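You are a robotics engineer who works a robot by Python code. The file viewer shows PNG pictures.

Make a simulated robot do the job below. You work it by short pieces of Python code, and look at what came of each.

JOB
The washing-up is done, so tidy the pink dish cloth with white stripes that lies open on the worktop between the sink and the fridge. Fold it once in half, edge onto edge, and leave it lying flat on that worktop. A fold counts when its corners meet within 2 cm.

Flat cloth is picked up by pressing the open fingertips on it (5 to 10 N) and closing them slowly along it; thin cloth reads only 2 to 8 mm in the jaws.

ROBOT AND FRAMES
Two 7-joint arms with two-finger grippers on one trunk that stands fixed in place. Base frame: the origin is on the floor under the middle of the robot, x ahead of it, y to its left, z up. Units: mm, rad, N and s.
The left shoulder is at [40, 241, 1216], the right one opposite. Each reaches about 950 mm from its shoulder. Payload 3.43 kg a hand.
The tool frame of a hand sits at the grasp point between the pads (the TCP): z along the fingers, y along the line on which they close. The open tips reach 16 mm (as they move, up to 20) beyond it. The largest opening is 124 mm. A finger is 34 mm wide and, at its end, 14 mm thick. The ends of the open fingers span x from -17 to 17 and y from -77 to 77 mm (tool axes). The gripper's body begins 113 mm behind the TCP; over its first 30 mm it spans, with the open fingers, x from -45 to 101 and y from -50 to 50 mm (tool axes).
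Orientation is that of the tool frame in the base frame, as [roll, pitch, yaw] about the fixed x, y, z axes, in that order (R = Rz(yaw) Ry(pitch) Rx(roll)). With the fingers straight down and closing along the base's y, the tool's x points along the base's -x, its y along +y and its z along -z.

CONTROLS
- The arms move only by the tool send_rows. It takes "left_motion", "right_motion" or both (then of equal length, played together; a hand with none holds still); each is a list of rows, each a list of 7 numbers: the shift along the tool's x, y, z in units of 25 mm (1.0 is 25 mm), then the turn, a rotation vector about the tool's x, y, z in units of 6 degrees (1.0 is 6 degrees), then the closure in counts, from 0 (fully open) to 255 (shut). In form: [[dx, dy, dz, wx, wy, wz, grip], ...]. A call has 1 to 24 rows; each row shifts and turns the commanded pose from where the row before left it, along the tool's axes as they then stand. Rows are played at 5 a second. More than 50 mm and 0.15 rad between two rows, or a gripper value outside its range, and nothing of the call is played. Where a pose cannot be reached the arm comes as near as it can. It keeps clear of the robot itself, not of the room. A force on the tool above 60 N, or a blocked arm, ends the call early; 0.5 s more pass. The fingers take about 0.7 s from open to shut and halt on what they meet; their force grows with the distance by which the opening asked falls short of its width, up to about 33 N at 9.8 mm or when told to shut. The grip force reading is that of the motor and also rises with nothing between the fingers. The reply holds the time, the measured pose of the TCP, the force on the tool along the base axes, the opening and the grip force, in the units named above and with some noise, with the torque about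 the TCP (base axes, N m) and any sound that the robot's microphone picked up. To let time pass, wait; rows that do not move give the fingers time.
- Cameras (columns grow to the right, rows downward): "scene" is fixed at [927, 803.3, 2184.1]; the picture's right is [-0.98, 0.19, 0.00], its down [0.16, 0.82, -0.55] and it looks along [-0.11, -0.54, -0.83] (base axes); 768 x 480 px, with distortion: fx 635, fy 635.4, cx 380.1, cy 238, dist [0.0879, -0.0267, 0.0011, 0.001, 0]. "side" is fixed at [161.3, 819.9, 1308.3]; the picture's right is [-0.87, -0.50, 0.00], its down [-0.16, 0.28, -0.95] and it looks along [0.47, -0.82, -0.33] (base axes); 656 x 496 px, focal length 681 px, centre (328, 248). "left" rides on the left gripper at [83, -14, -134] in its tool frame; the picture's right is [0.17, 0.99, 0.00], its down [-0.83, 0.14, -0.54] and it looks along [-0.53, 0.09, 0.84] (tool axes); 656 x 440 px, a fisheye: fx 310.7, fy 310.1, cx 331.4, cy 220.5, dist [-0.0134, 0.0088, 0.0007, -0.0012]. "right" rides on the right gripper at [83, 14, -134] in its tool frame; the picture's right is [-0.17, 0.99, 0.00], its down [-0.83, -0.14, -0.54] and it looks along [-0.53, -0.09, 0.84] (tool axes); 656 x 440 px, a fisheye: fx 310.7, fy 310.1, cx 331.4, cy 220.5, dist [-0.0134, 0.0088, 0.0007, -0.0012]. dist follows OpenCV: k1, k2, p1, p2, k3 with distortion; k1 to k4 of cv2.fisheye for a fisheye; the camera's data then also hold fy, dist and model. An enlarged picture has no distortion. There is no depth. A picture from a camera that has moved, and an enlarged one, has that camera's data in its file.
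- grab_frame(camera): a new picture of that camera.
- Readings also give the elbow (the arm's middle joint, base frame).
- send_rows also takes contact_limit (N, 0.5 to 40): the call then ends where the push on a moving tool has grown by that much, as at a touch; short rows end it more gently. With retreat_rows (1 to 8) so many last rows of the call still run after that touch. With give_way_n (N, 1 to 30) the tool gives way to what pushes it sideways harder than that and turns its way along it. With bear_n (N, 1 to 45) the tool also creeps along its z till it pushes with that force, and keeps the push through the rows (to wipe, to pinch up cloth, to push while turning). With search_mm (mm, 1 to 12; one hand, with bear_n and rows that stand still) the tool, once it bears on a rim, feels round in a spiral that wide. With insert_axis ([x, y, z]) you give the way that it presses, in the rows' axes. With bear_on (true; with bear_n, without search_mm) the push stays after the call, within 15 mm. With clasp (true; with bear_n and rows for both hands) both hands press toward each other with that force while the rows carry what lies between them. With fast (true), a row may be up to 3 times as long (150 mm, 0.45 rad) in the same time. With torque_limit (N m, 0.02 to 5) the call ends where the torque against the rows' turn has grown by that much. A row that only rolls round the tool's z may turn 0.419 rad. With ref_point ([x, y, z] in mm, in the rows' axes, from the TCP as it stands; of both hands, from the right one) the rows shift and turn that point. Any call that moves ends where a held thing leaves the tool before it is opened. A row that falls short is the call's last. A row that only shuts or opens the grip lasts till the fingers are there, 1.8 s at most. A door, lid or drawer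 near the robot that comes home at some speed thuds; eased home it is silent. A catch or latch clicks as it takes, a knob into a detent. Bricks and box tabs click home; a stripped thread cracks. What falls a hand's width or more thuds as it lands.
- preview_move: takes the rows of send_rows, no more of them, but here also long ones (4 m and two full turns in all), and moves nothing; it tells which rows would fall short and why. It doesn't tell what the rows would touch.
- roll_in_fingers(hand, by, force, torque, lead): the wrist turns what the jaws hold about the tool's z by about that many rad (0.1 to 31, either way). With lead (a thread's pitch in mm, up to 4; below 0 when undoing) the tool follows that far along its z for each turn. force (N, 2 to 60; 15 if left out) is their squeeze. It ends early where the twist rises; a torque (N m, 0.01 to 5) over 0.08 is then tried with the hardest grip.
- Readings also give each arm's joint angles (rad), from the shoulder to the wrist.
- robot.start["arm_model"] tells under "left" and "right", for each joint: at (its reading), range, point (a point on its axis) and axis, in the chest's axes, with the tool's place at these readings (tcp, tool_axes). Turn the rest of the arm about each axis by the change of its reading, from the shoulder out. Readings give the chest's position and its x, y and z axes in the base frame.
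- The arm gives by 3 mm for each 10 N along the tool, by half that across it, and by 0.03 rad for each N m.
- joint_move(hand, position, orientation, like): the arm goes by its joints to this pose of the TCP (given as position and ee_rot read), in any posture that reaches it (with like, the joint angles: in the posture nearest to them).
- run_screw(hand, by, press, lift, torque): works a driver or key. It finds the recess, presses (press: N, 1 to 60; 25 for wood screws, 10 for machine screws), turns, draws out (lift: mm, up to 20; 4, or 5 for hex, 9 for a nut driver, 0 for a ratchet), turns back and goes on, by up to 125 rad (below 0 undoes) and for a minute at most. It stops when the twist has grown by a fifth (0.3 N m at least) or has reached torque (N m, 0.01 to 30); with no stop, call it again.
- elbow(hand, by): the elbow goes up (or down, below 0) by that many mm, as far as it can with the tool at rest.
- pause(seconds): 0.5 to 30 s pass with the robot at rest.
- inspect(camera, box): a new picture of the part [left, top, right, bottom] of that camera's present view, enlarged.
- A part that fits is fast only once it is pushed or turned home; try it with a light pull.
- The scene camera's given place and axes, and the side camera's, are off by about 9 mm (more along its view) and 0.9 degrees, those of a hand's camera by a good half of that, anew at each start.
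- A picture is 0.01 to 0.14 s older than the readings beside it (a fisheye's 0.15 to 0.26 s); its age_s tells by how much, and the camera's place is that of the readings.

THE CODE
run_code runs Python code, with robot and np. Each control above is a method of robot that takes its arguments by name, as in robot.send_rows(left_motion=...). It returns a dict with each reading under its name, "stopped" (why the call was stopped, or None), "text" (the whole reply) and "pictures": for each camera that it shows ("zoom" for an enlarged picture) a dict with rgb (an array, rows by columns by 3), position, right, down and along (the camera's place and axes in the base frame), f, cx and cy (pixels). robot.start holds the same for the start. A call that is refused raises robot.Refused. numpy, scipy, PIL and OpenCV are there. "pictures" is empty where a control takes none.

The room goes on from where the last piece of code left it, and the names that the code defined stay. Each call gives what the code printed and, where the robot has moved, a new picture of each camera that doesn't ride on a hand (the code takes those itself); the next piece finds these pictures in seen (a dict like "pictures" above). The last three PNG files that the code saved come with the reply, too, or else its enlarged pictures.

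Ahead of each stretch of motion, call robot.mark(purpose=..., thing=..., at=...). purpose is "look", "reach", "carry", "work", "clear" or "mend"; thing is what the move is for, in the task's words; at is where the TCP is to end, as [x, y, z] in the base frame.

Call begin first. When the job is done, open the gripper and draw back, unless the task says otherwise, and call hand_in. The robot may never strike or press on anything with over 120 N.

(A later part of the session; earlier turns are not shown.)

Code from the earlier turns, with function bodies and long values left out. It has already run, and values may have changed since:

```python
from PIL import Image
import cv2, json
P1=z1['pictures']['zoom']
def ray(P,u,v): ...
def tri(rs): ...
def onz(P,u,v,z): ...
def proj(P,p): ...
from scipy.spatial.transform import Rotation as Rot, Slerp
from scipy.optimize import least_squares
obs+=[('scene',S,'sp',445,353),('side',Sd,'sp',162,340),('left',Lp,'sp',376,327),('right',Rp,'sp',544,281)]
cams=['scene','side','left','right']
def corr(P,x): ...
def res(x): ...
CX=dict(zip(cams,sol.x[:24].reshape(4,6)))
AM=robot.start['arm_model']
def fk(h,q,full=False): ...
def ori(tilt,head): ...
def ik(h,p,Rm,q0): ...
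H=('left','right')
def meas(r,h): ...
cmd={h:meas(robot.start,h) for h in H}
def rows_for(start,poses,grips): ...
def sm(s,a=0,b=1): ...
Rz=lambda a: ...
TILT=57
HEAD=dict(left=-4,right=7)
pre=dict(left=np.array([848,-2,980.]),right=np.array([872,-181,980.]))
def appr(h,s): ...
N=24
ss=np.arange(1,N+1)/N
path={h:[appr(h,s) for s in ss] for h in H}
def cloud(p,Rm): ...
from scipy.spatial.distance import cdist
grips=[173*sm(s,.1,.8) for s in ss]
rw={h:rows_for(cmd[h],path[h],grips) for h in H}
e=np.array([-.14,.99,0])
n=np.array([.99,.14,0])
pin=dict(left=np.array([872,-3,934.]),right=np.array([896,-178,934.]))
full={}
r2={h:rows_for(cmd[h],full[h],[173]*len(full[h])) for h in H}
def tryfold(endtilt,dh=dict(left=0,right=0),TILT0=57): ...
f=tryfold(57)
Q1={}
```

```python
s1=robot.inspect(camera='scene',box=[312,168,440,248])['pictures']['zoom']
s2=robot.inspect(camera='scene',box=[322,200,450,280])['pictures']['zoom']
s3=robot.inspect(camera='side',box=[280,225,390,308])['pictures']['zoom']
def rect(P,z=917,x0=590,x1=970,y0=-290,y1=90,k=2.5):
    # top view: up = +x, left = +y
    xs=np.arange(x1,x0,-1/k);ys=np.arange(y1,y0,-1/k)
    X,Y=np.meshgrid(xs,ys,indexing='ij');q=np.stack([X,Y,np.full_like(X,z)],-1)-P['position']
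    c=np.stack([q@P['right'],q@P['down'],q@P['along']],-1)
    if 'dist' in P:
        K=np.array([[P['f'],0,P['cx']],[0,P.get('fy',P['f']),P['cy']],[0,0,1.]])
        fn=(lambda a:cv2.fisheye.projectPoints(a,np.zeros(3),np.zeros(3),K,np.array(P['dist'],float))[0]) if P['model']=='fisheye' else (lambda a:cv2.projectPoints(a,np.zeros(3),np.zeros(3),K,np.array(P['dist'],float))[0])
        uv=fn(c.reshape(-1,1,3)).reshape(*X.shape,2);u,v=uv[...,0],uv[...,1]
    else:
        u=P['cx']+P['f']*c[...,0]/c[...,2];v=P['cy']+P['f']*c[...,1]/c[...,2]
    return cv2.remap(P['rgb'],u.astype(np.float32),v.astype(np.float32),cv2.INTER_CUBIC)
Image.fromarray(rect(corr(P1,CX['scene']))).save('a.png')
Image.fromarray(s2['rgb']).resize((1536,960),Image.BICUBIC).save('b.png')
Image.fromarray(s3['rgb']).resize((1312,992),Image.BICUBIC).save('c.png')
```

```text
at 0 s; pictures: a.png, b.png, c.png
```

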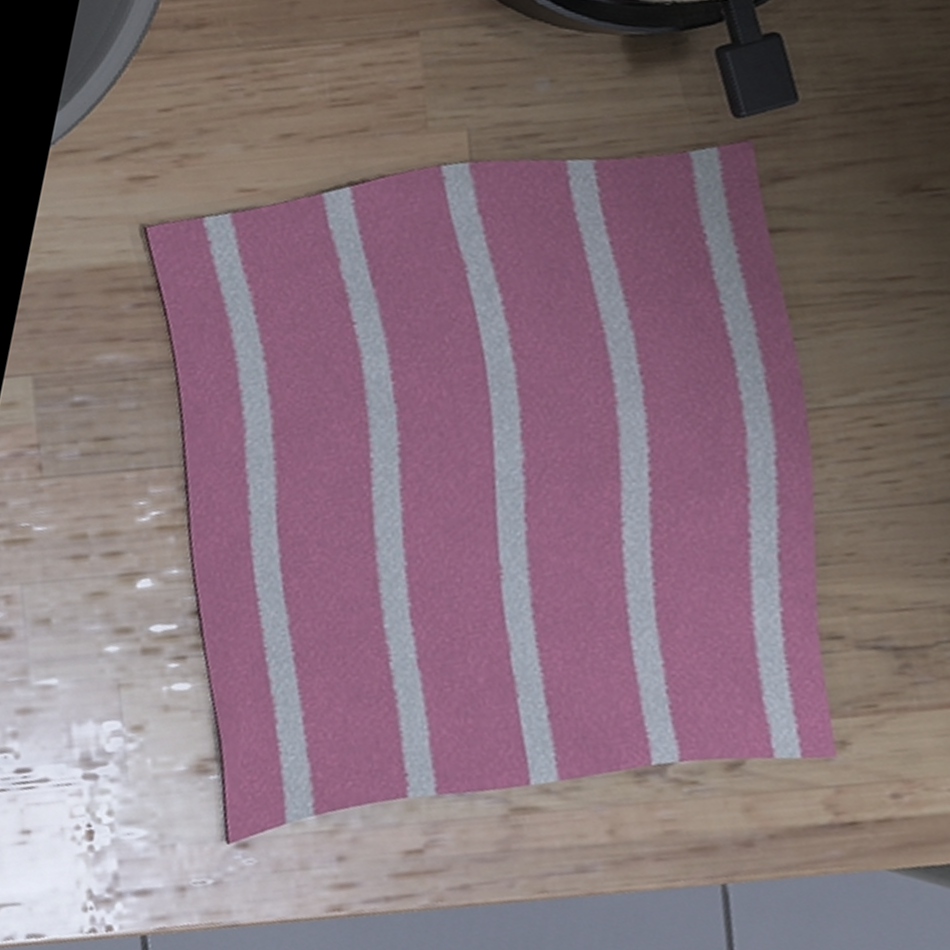

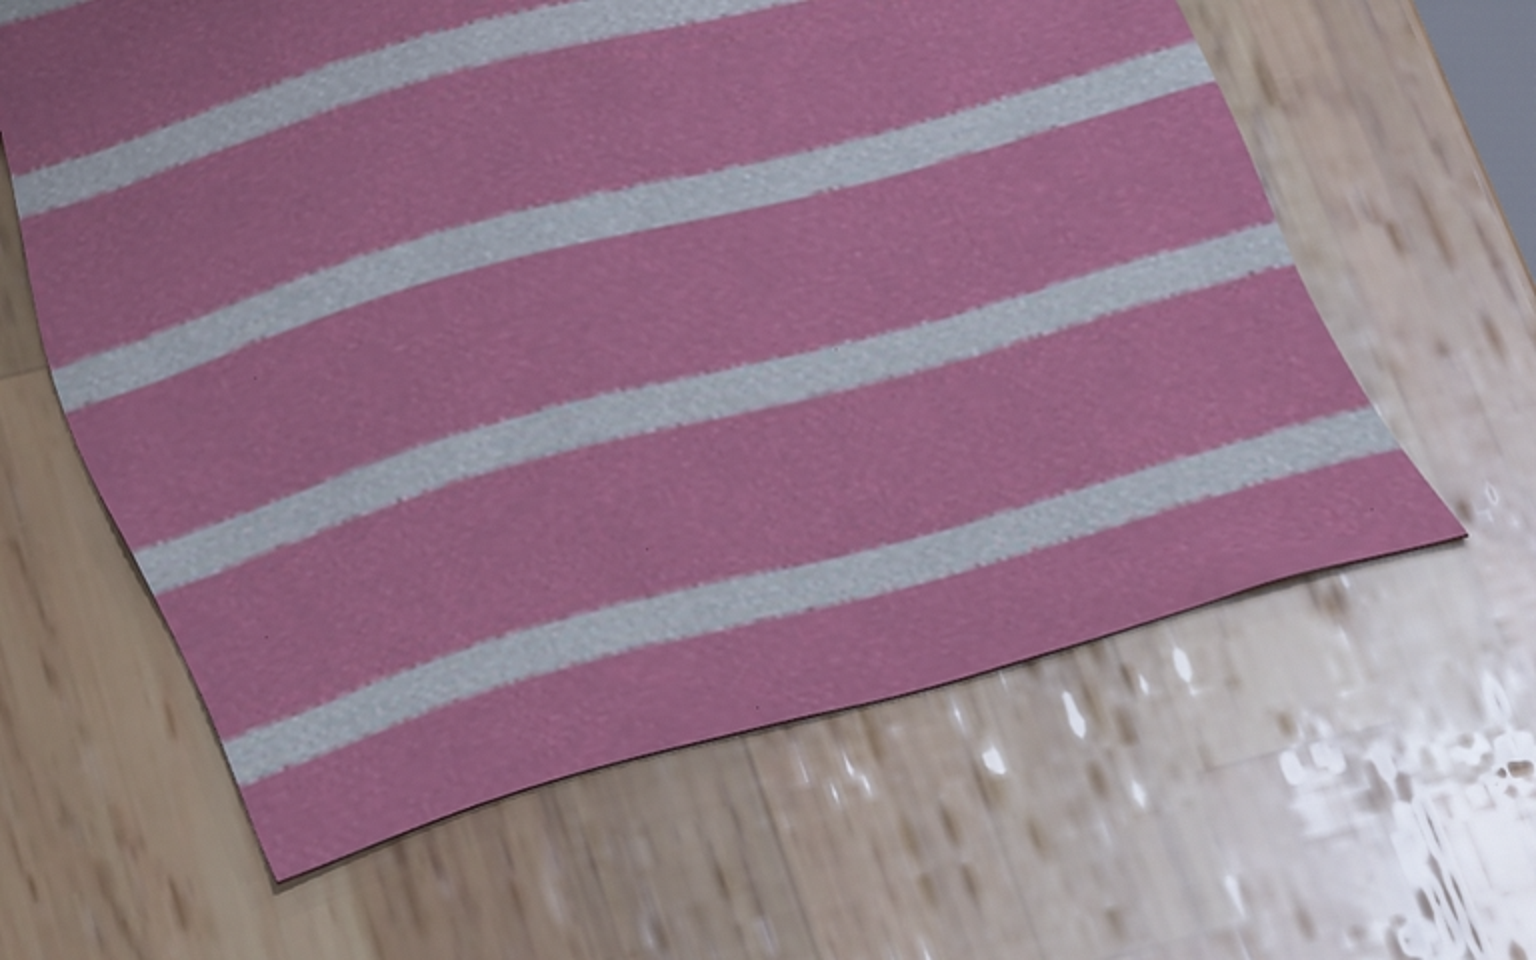

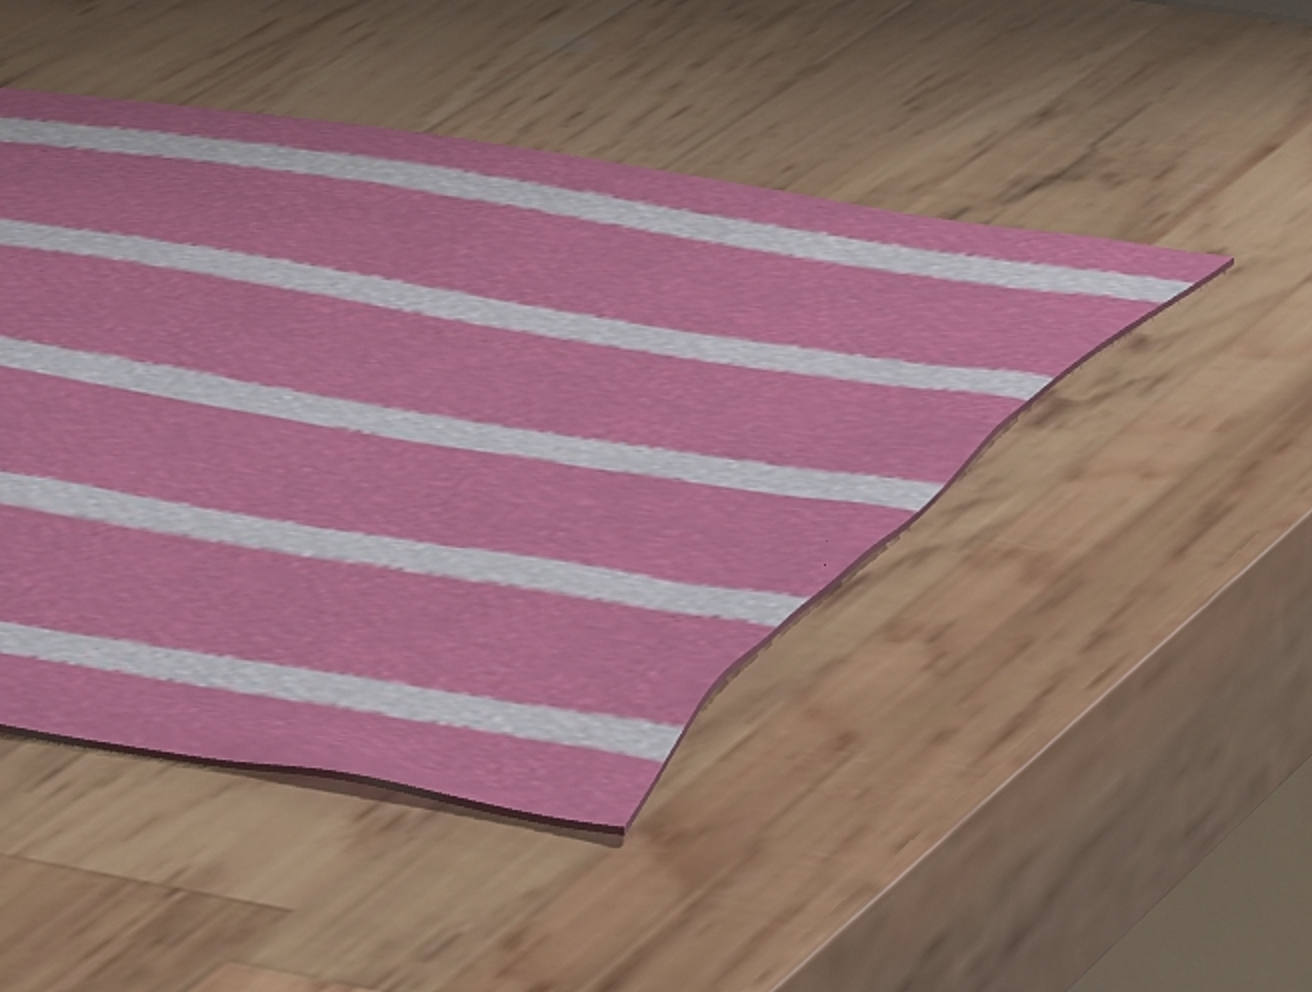

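```python
TILT=57;HEAD=dict(left=-1,right=6)
pre=dict(left=np.array([846,-5,980.]),right=np.array([870,-176,980.]))
pin=dict(left=np.array([871,-6,934.]),right=np.array([897,-175,934.]))
path={h:[appr(h,s) for s in ss] for h in H}
for et in (52,48): f=tryfold(et)
G0=165
grips=[G0*sm(s,.1,.8) for s in ss]
rw={h:rows_for(cmd[h],path[h],grips) for h in H}
pv=robot.preview_move(left_motion=rw['left'],right_motion=rw['right']);print(pv['text'])
print([int(cdist(cloud(*a),cloud(*b)).min()) for a,b in zip(path['left'],path['right'])])
def show(r):
    print('t',r['time'],'stopped',r['stopped'])
    for h in H:
        p,Rm=meas(r,h)
        print(h,p,'err',p-cmd[h][0],np.degrees(Rot.from_matrix(Rm@cmd[h][1].T).as_rotvec()),'F',r[h+'_ft_force'],'T',r[h+'_wrist_torque'],'w',r[h+'_grip_width'],r[h+'_finger_force'],'q',r[h+'_joint angles'])
if 'every row is in reach' in pv['text']:
    robot.mark(purpose='reach',thing='pink dish cloth with white stripes',at=[float(v) for v in pin['right']])
    r=robot.send_rows(left_motion=rw['left'],right_motion=rw['right'],fast=True)
    for h in H: cmd[h]=path[h][-1]
    show(r)
    L=robot.grab_frame(camera='left')['pictures']['left'];R=robot.grab_frame(camera='right')['pictures']['right']
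    Image.fromarray(np.hstack([L['rgb'],R['rgb']])).save('lr.png')
```

```text
52 {'left': 0, 'right': 0} right hand would fall short: row 19, 20 (row 19: joint 5 at its end (1 is at the shoulder); short by 13.0 mm and 0.0 rad; another posture of the arm reaches the last pose)
48 {'left': 0, 'right': 0} every row is in reach
every row is in reach
[132, 137, 133, 124, 114, 108, 106, 107, 81, 58, 45, 44, 52, 61, 63, 59, 63, 69, 51, 38, 30, 26, 24, 23]
t 5.5 stopped None
left [846.   -4.6 981.4] err [0.  0.4 1.4] [-0.02 -0.01 -0.06] F [0.1, -0.4, -0.1] T [-0.01, -0.01, 0.02] w 43.5 0.1 q [1.573, 0.021, -1.955, 0.911, -2.627, 0.93, 1.183]
right [ 868.5 -174.9  979.5] err [-1.5  1.1 -0.5] [ 0.01  0.05 -0.07] F [-0.8, 1.1, -0.1] T [0.0, -0.03, 0.0] w 43.9 0.0 q [1.225, 0.401, -1.187, 1.059, -2.793, 0.902, 0.487]
at 6 s; pictures: scene, side, lr.png
```

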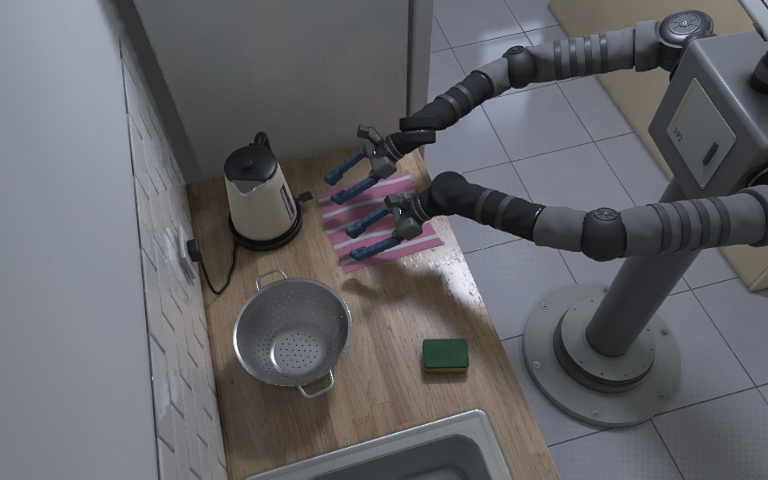

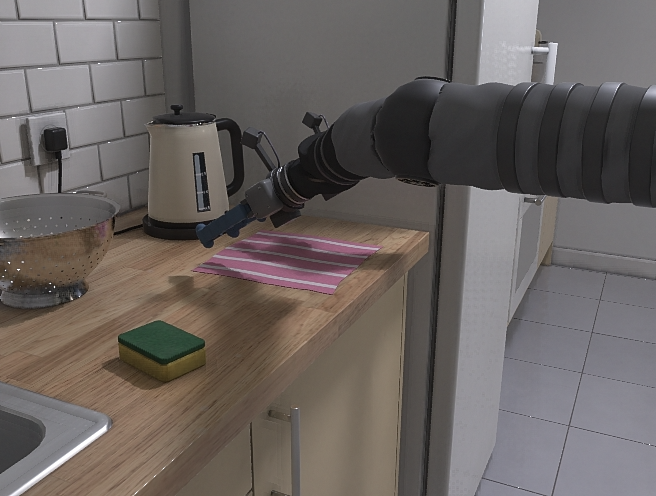

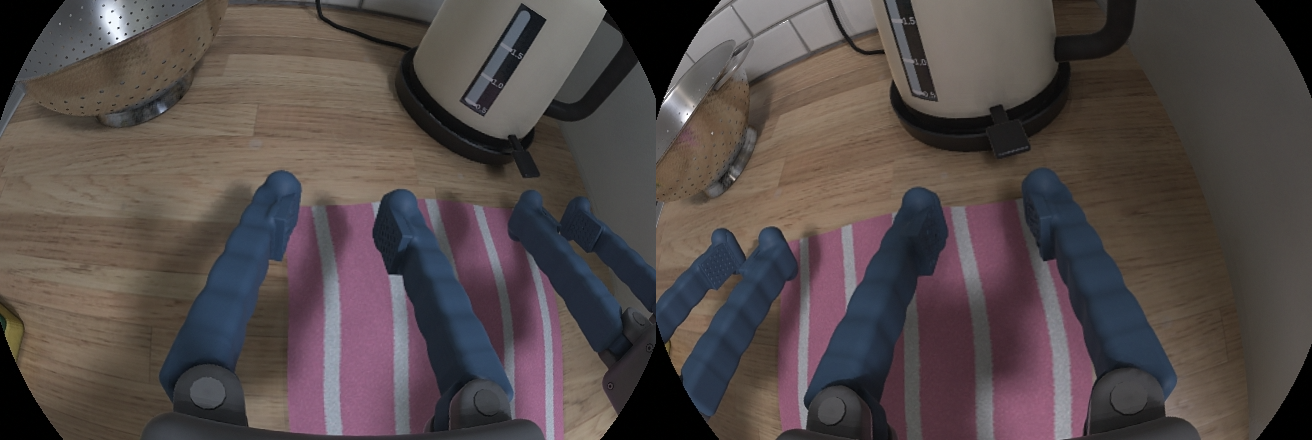

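```python
r_pre=r
L2=robot.inspect(camera='left',box=[250,110,550,310])['pictures']['zoom']
R2=robot.inspect(camera='right',box=[120,100,420,300])['pictures']['zoom']
S2=robot.inspect(camera='scene',box=[295,160,445,280])['pictures']['zoom']
for nme,P in zip('abc',(L2,R2,S2)):
    Image.fromarray(P['rgb']).resize((P['rgb'].shape[1]*2,P['rgb'].shape[0]*2),Image.BICUBIC).save(nme+'.png');print(P['rgb'].shape,{a:b for a,b in P.items() if a!='rgb'})
```

```text
(656, 656, 3) {'position': array([ 778.7,   10.6, 1123.6]), 'right': array([ 0.07, -0.99,  0.14]), 'down': array([-0.91, -0.12, -0.4 ]), 'along': array([ 0.42, -0.1 , -0.9 ]), 'f': 553.2, 'cx': 155.3, 'cy': 354.0, 'age_s': 0.215}
(656, 656, 3) {'position': array([ 804.3, -196.1, 1122.4]), 'right': array([ 0.01, -0.99, -0.14]), 'down': array([-0.91,  0.04, -0.4 ]), 'along': array([ 0.4 ,  0.13, -0.91]), 'f': 554.9, 'cx': 483.5, 'cy': 378.3, 'age_s': 0.245}
(480, 768, 3) {'position': array([ 927. ,  803.3, 2184.1]), 'right': array([-0.98,  0.19,  0.  ]), 'down': array([ 0.16,  0.82, -0.55]), 'along': array([-0.11, -0.54, -0.83]), 'f': 2542.9, 'cx': 424.3, 'cy': 311.7, 'age_s': 0.088}
at 6 s; pictures: a.png, b.png, c.png
```

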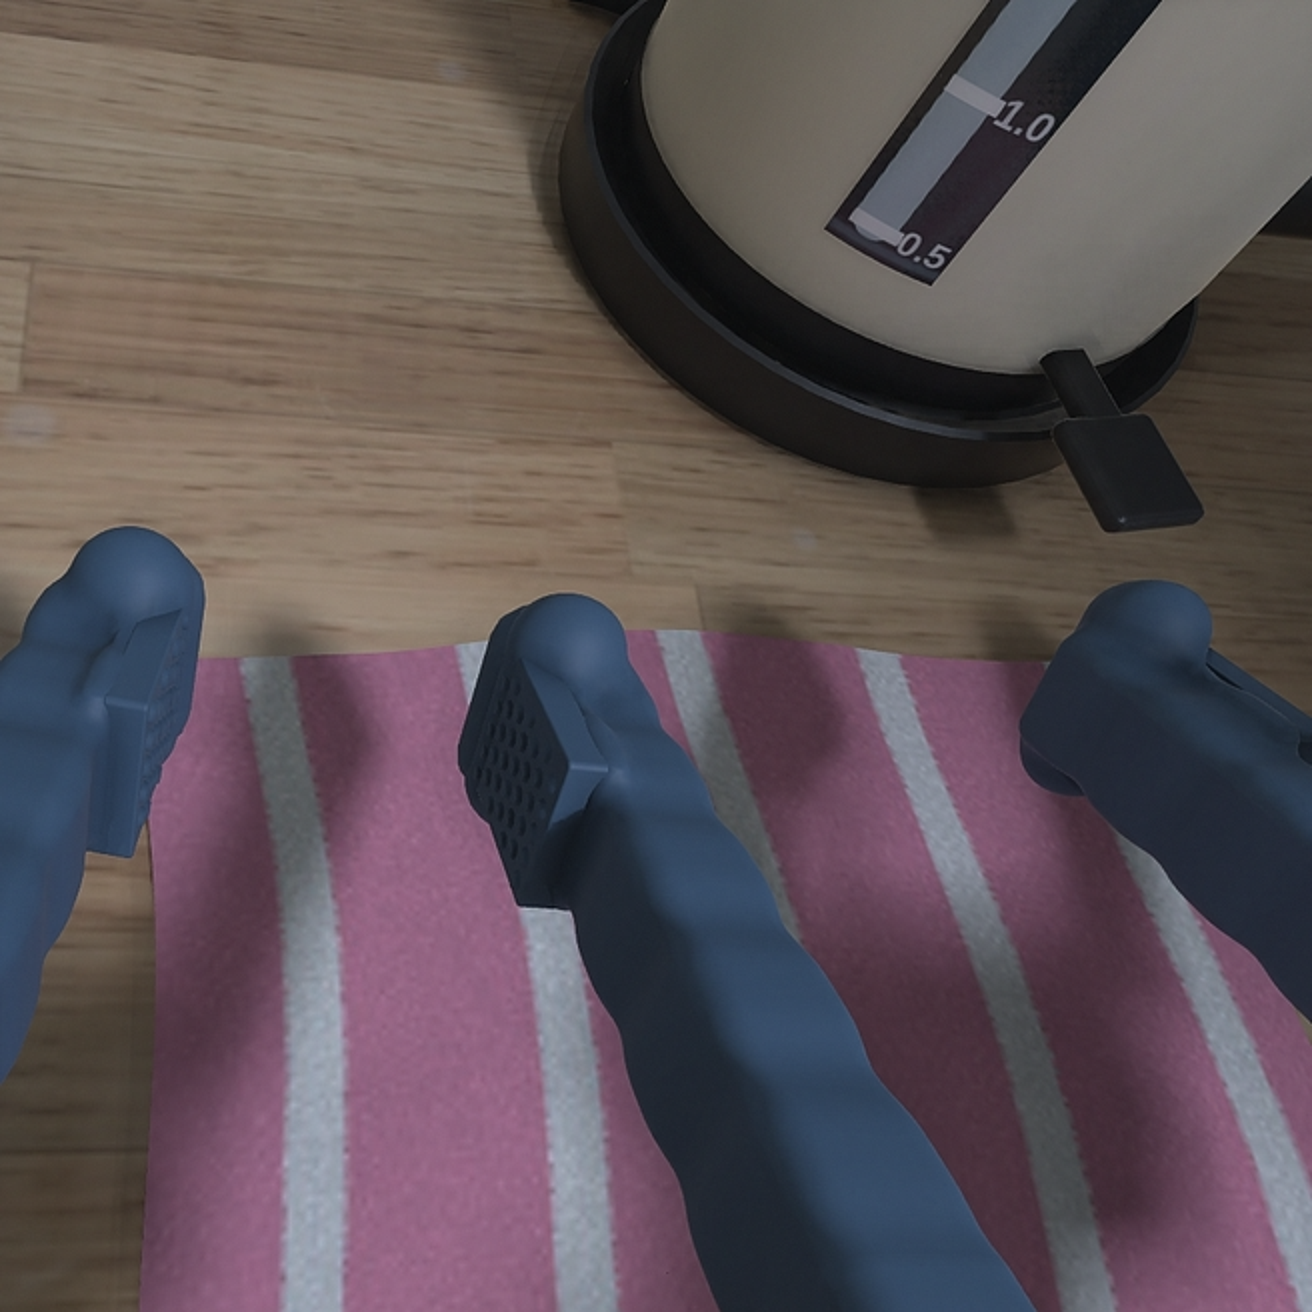

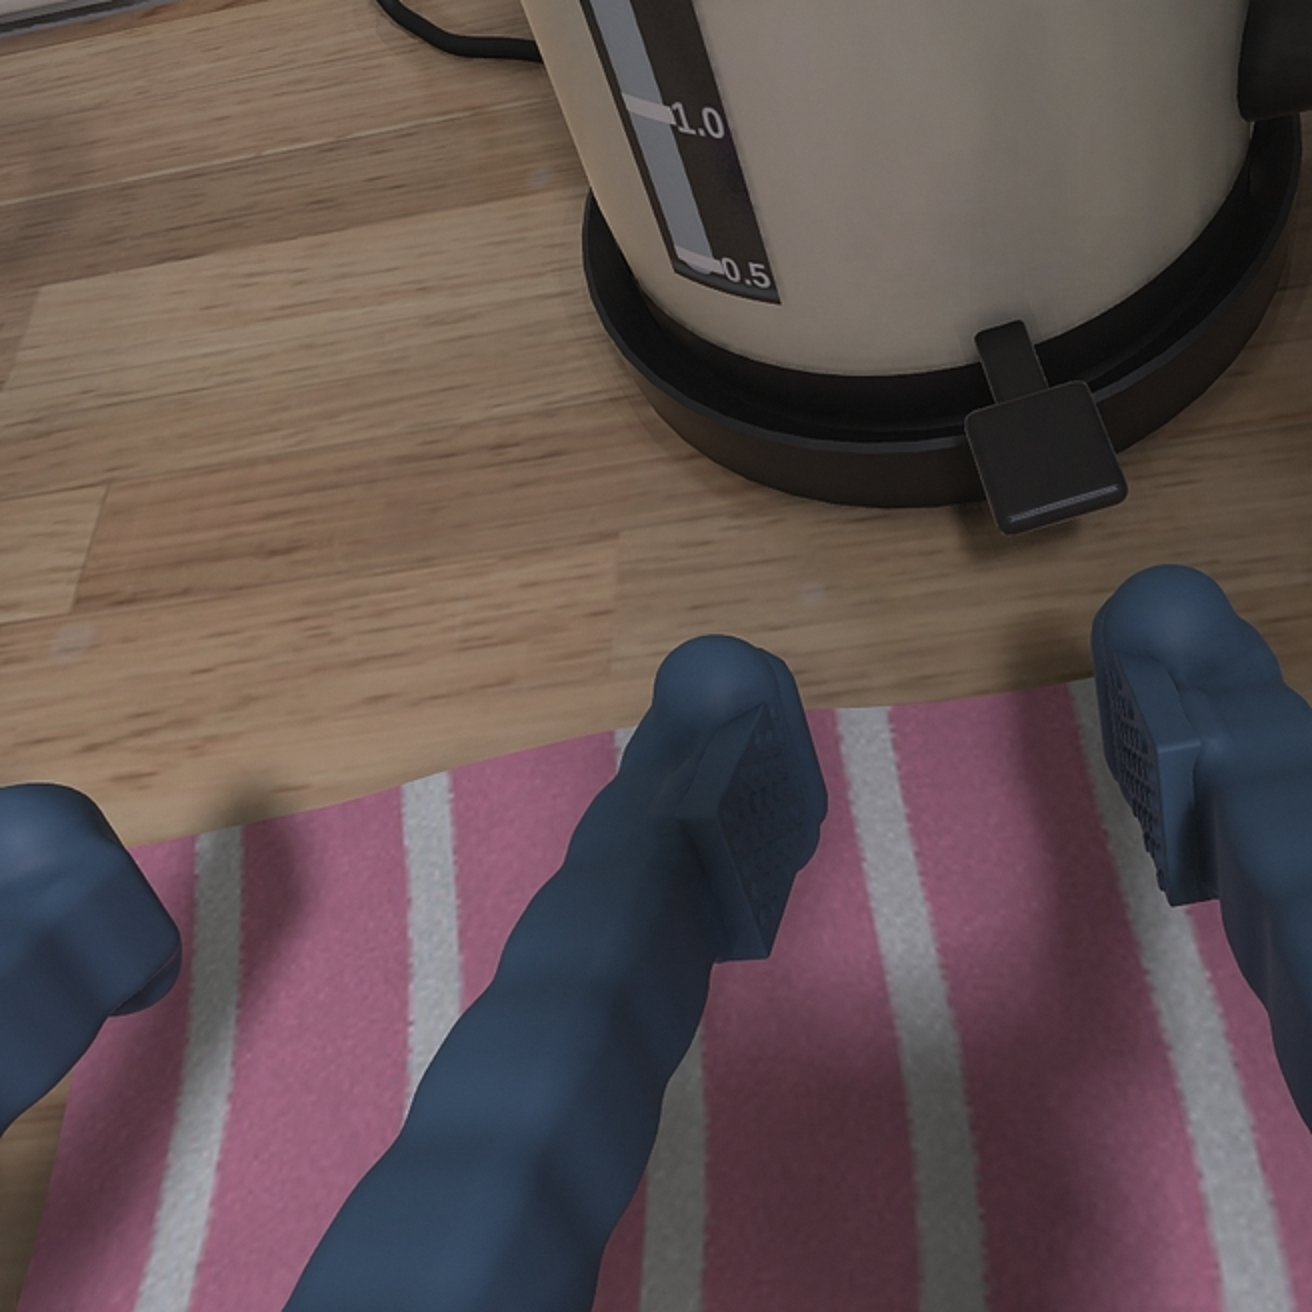

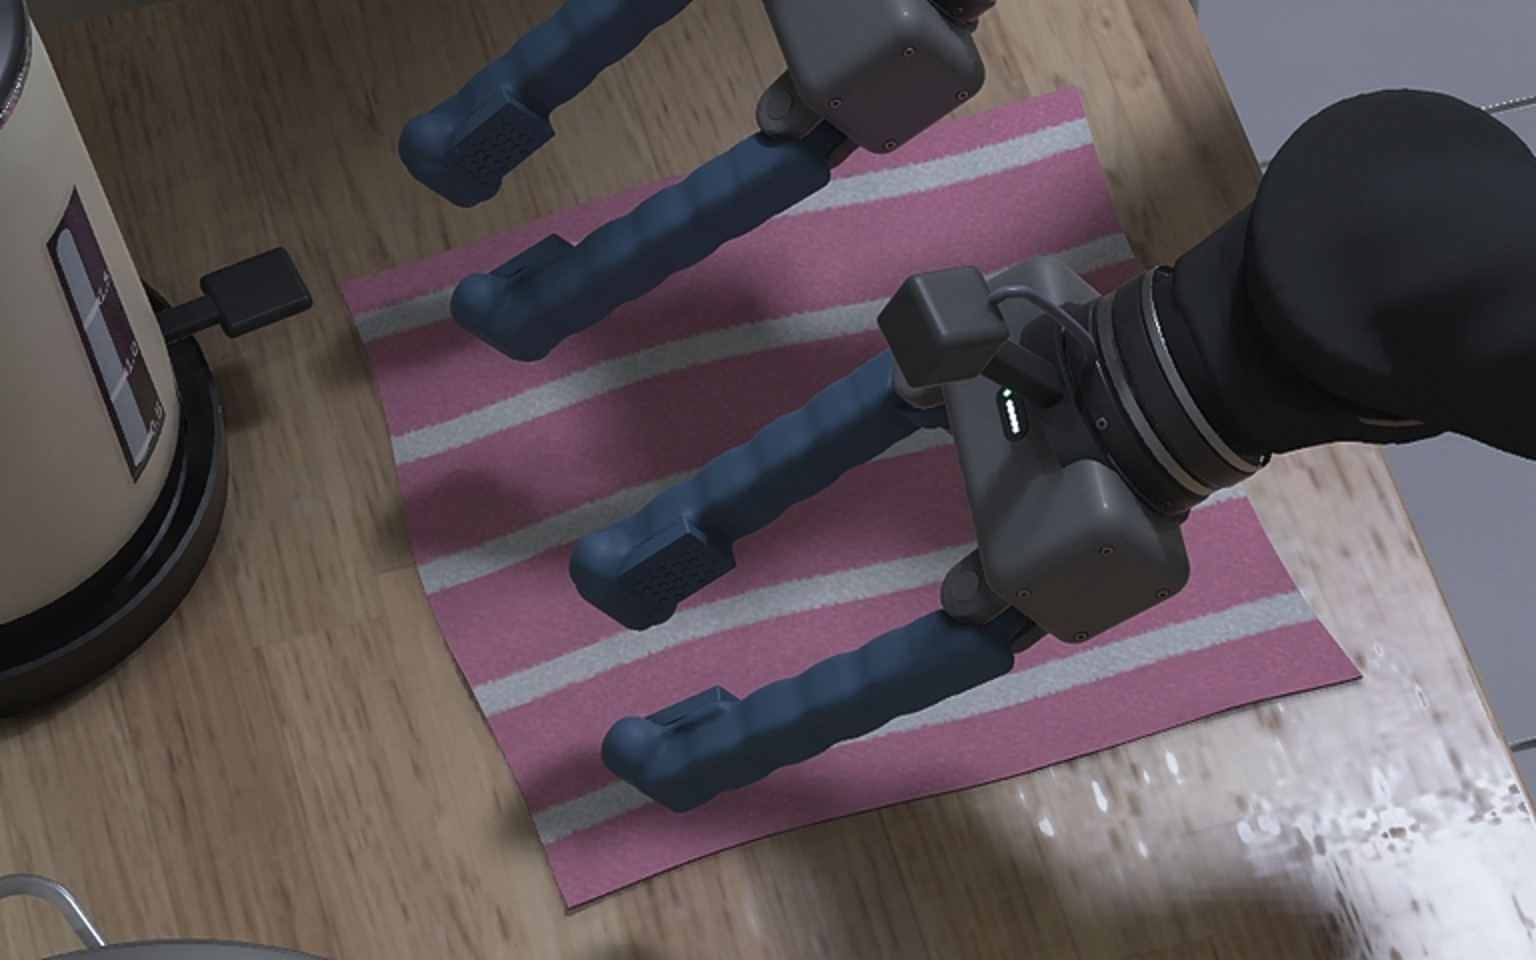

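```python
def addobs(cam,P,d,k=2):
    for nme,(u,v) in d.items(): obs.append((cam,P,nme,(u+.5)/k-.5,(v+.5)/k-.5))
obs=[o for o in obs if o[2] not in('knob','sp')]
addobs('left',L2,dict(s1l=(240,658),s1r=(291,657),s2l=(456,646),s3l=(654,630),s3r=(700,631),s4l=(858,649),s4r=(899,654),g1=(825,229),g2=(933,285),sw=(1128,468),Flo=(135,590),Fli=(570,648),Fri=(1147,632)))
addobs('right',R2,dict(s1l=(196,835),s1r=(243,826),s2l=(402,783),s2r=(449,772),s3l=(613,731),s4l=(836,709),s4r=(889,706),s5l=(1068,684),g1=(674,273),g2=(780,304),sw=(1045,452),Fri=(708,688),Fro=(1168,625)))
addobs('scene',S2,dict(s1l=(543,845),s1r=(532,818),s2l=(487,716),s2r=(472,687),s3l=(428,596),s3r=(418,568),s4l=(398,466),s4r=(391,438),s5l=(363,343),A=(341,282),D=(567,907),B=(1076,86),C=(1362,677),g1=(135,482),sw=(257,288),Fro=(428,143),Fri=(478,301),Fli=(598,562),Flo=(630,744)))
def corr(P,x,hand=False):
    Q=dict(P);B=np.array([P['right'],P['down'],P['along']]).T
    Rm=Rot.from_rotvec(B@x[3:]).as_matrix();Q['position']=P['position']+B@x[:3]
    for a in('right','down','along'):Q[a]=Rm@P[a]
    return Q
names=sorted({o[2] for o in obs if o[2][0]!='F'})
p0=np.array([tri([ray(o[1],o[3],o[4]) for o in obs if o[2]==n_])[0] for n_ in names])
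HP={h:meas(r_pre,h) for h in H}
FB=dict(Flo=('left',-1),Fli=('left',1),Fri=('right',-1),Fro=('right',1))
flat=[i for i,k in enumerate(names) if k in 'ABCD' or k[0]=='s' and k!='sw']
def res(x,verbose=False):
    cx=x[:24].reshape(4,6);ball=x[24:27];pts=x[27:].reshape(-1,3);r=[]
    for cam,P,n_,u,v in obs:
        if n_[0]=='F':
            h,sg=FB[n_];p=HP[h][0]+HP[h][1]@(ball*[1,sg,1])
        else:p=pts[names.index(n_)]
        e_=proj(corr(P,cx[cams.index(cam)]),p)-[u,v]
        if verbose and np.abs(e_).max()>2.5:print(cam,n_,e_)
        r+=list(e_/(2.5 if n_[0]=='F' or n_=='sw' else 1.5))
    for i,c in enumerate(cams):
        s=1 if i<2 else .55
        r+=list(cx[i,:3]/(6*s))+list(cx[i,3:]/(np.radians(.6)*s))
    zs=pts[flat,2];r+=list((zs-zs.mean())/1.)
    r+=list((ball-[10,29,10])/[1,1.5,2.5])
    return np.array(r)
sol=least_squares(res,np.r_[np.zeros(24),10,29,10,p0.ravel()],x_scale=np.r_[np.tile([1,1,1,.001,.001,.001],4),np.ones(p0.size+3)])
res(sol.x,True)
CX=dict(zip(cams,sol.x[:24].reshape(4,6)));PT=dict(zip(names,sol.x[27:].reshape(-1,3)))
print(sol.cost,'ball',sol.x[24:27])
for k in PT: print(k,PT[k])
for c in cams: print(c,CX[c][:3],np.degrees(CX[c][3:]))
zs=PT['sw'][2]
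print('switch tip corners',onz(corr(R2,CX['right']),1005/2,533/2,zs-2),onz(corr(R2,CX['right']),1127/2,497/2,zs-2))
```

```text
left sw [3.07 0.16]
right Fri [3.41 0.73]
23.33290639408053 ball [10.54 32.59 10.66]
A [ 920.21 -213.49  910.3 ]
B [ 672.06 -247.94  910.14]
C [637.02  -2.08 910.82]
D [885.27  31.27 910.67]
g1 [ 990.81 -111.16  960.11]
g2 [ 978.61 -135.11  960.49]
s1l [889.12   8.08 910.34]
s1r [891.01  -2.78 910.04]
s2l [899.13 -40.08 910.66]
s2r [901.59 -51.14 910.85]
s3l [910.17 -87.73 910.31]
s3r [911.53 -98.85 910.48]
s4l [ 912.43 -138.57  910.75]
s4r [ 912.94 -149.91  910.27]
s5l [ 916.24 -188.42  910.34]
sw [ 946.14 -186.66  948.74]
scene [-0.23  2.23 -8.42] [ 0.83 -0.94  0.24]
side [-4.28  0.09  3.01] [ 0.22 -0.29 -0.53]
left [-5.96 -2.97 -1.93] [-0.08  0.53  0.08]
right [3.04 0.5  3.91] [ 0.44 -0.21 -0.19]
switch tip corners [ 929.31 -179.14  946.74] [ 935.53 -202.06  946.74]
at 6 s; pictures: none, as the robot has not moved
```

```python
TI=dict(left=59,right=53);HD=dict(left=2,right=6)
pin=dict(left=np.array([875.,-11.4,932.5]),right=np.array([900.3,-176,932.5]))
def inward(h): return ori(TI[h],HD[h])[:,1]*(1 if h=='left' else -1)
def interp(a,b,s,sp=None):
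    sp=s if sp is None else sp
    return a[0]+(b[0]-a[0])*sp, Rot.from_rotvec(Rot.from_matrix(b[1]@a[1].T).as_rotvec()*s).as_matrix()@a[1]
N=10
path={h:[interp(cmd[h],(pin[h]+[0,0,3.5],ori(TI[h],HD[h])),sm(i/N,0,.7),(i/N)) for i in range(1,N+1)] for h in H}
ET=dict(left=54,right=48)
full={}
for h in H:
    q=pin[h]+20*inward(h)
    full[h]=path[h][1::2]+[(pin[h]-[0,0,3],ori(TI[h],HD[h])),(q-[0,0,3],ori(TI[h],HD[h]))]
    for t in np.linspace(0,1,13)[1:]:
        full[h].append((q-n*122*(1-np.cos(np.pi*t))+[0,0,105*np.sin(np.pi*t)+5*t],ori(TI[h]+(ET[h]-TI[h])*t,HD[h])))
r2={h:rows_for(cmd[h],full[h],[G0]*len(full[h])) for h in H}
pv=robot.preview_move(left_motion=r2['left'],right_motion=r2['right']);print(pv['text'])
for h in H:
    print(h,ik(h,pin[h]+20*inward(h),ori(TI[h],HD[h]),np.array(r_pre[h+'_joint angles'])))
def go(path,grips,**kw):
    rw={h:rows_for(cmd[h],path[h],grips[h] if isinstance(grips,dict) else grips) for h in path}
    r=robot.send_rows(**{h+'_motion':rw[h] for h in rw},**kw)
    for h in path: cmd[h]=path[h][-1]
    show(r);return r
def look(boxL=[230,110,480,310],boxR=[180,110,430,310],boxS=[295,160,455,280],boxD=[170,180,400,320]):
    global Lz,Rz_,Sz,Dz
    Lz=robot.inspect(camera='left',box=boxL)['pictures']['zoom'];Rz_=robot.inspect(camera='right',box=boxR)['pictures']['zoom']
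    Sz=robot.inspect(camera='scene',box=boxS)['pictures']['zoom'];Dz=robot.inspect(camera='side',box=boxD)['pictures']['zoom']
    Image.fromarray(np.hstack([Lz['rgb'],Rz_['rgb']])).save('a.png')
    for nme,P in zip('bc',(Sz,Dz)): Image.fromarray(P['rgb']).resize((P['rgb'].shape[1]*2,P['rgb'].shape[0]*2),Image.BICUBIC).save(nme+'.png')
if 'every row is in reach' in pv['text']:
    robot.mark(purpose='reach',thing='pink dish cloth with white stripes',at=[float(v) for v in pin['right']])
    r=go(path,[G0]*N,contact_limit=4);print(r['text']);look()
```

```text
left hand would fall short: row 7 (row 7: the arm is stretched; short by 6.0 mm and 0.0 rad; another posture of the arm reaches the last pose)
left (array([ 1.35, -0.33, -1.89,  0.18, -2.49,  0.68,  0.99]), np.float64(1.9874796730303645))
right (array([ 1.24,  0.2 , -1.16,  0.67, -2.64,  0.77,  0.32]), np.float64(0.000815200098228825))
at 6 s; pictures: scene, side
```

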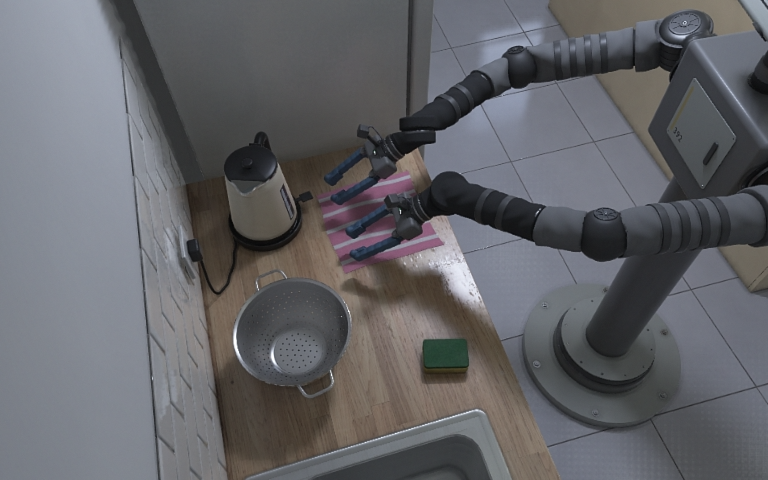

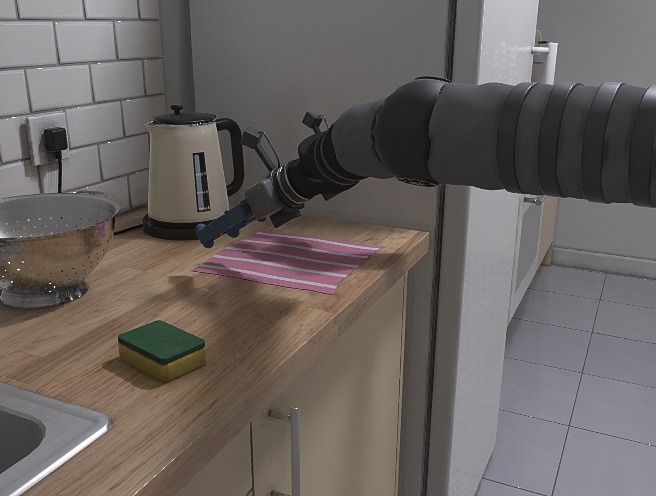

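```python
def plan():
    global path,full
    path={h:[interp(cmd[h],(pin[h]+[0,0,3.5],ori(TI[h],HD[h])),sm(i/N,0,.7),(i/N)) for i in range(1,N+1)] for h in H}
    full={}
    for h in H:
        q=pin[h]+20*inward(h)
        full[h]=path[h][1::2]+[(pin[h]-[0,0,3],ori(TI[h],HD[h])),(q+[2,0,-4],ori(TI[h],HD[h]))]
        for t in np.linspace(0,1,13)[1:]:
            full[h].append((q-n*122*(1-np.cos(np.pi*t))+[0,0,105*np.sin(np.pi*t)+5*t],ori(TI[h]+(ET[h]-TI[h])*t,HD[h])))
    r2={h:rows_for(cmd[h],full[h],[G0]*len(full[h])) for h in H}
    return robot.preview_move(left_motion=r2['left'],right_motion=r2['right'])['text']
pin['left']=np.array([873.,-11.2,932.3])
for hd,ti in ((0,60),(-1,61),(-2,60),(-3,60),(-4,60)):
    TI['left']=ti;HD['left']=hd;t_=plan()
    print(hd,ti,t_,ik('left',pin['left']+20*inward('left'),ori(ti,hd),np.array(r_pre['left_joint angles'])))
```

```text
0 60 every row is in reach (array([ 1.39, -0.22, -1.93,  0.4 , -2.6 ,  0.72,  1.13]), np.float64(0.0019128596618902547))
-1 61 every row is in reach (array([ 1.4 , -0.19, -1.94,  0.46, -2.64,  0.72,  1.19]), np.float64(0.0012384371420480376))
-2 60 every row is in reach (array([ 1.4 , -0.18, -1.93,  0.48, -2.61,  0.71,  1.15]), np.float64(0.001232080895097194))
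-3 60 every row is in reach (array([ 1.41, -0.16, -1.93,  0.51, -2.61,  0.7 ,  1.15]), np.float64(0.0010567192025478984))
-4 60 every row is in reach (array([ 1.41, -0.15, -1.93,  0.53, -2.61,  0.69,  1.15]), np.float64(0.0009308845387062647))
at 6 s; pictures: scene, side
```

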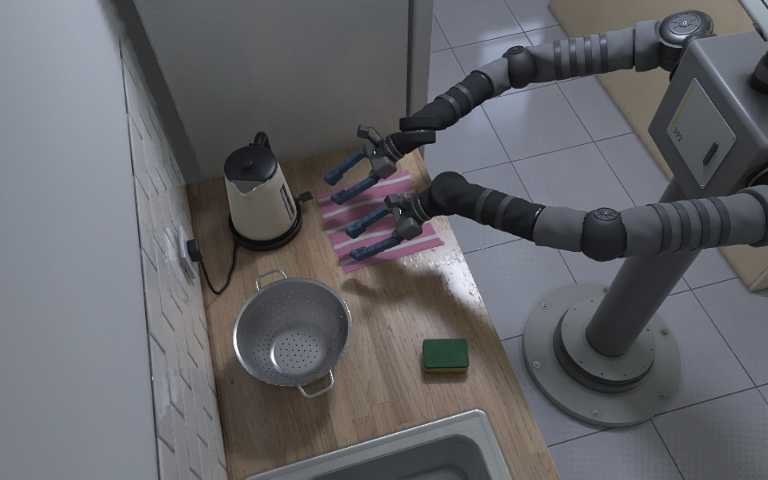

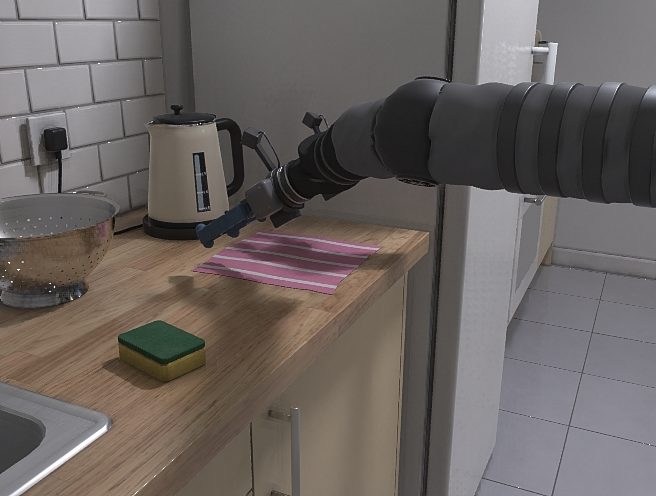

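```python
TI['left']=60;HD['left']=-1;t_=plan();print(t_)
if 'every row is in reach' in t_:
    robot.mark(purpose='reach',thing='pink dish cloth with white stripes',at=[float(v) for v in pin['right']])
    r=go(path,[G0]*N,contact_limit=4);print(r['text']);look()
```

```text
every row is in reach
t 8.2 stopped None
left [874.3 -10.9 937.1] err [1.3 0.3 1.3] [-0.13  0.13  0.03] F [-0.5, 0.0, -0.1] T [0.01, -0.01, -0.03] w 43.5 0.0 q [1.44, -0.117, -1.979, 0.579, -2.613, 0.738, 1.208]
right [ 899.4 -175.6  936.9] err [-0.9  0.4  0.9] [-0.1   0.05  0.01] F [0.3, -0.6, -0.1] T [0.0, 0.01, 0.02] w 43.9 0.2 q [1.248, 0.234, -1.168, 0.684, -2.599, 0.763, 0.29]
time: 8.2
left_position: [874.3, -10.9, 937.1]
left_ee_rot: [3.137, -1.045, -0.013]
left_ft_force: [-0.5, 0.0, -0.1]
left_wrist_torque: [0.01, -0.01, -0.03]
left_grip_width: 43.5
left_finger_force: 0.0
left_joint angles: [1.44, -0.117, -1.979, 0.579, -2.613, 0.738, 1.208]
left_elbow: [396.2, 169.1, 1157.2]
right_position: [899.4, -175.6, 936.9]
right_ee_rot: [3.139, -0.924, 0.107]
right_ft_force: [0.3, -0.6, -0.1]
right_wrist_torque: [0.0, 0.01, 0.02]
right_grip_width: 43.9
right_finger_force: 0.2
right_joint angles: [1.248, 0.234, -1.168, 0.684, -2.599, 0.763, 0.29]
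right_elbow: [387.6, -298.6, 1112.4]
left joints allow a turn about the tool's z of: [4.363, -1.92]
right joints allow a turn about the tool's z of: [2.793, -3.665]
chest position: [-0.4, 0.9, 1215.4]
chest axes: [[1.0, 0.0, 0.0], [0.0, 1.0, 0.0], [0.0, 0.0, 1.0]]
at 8 s; pictures: scene, side, a.png, b.png, c.png
```

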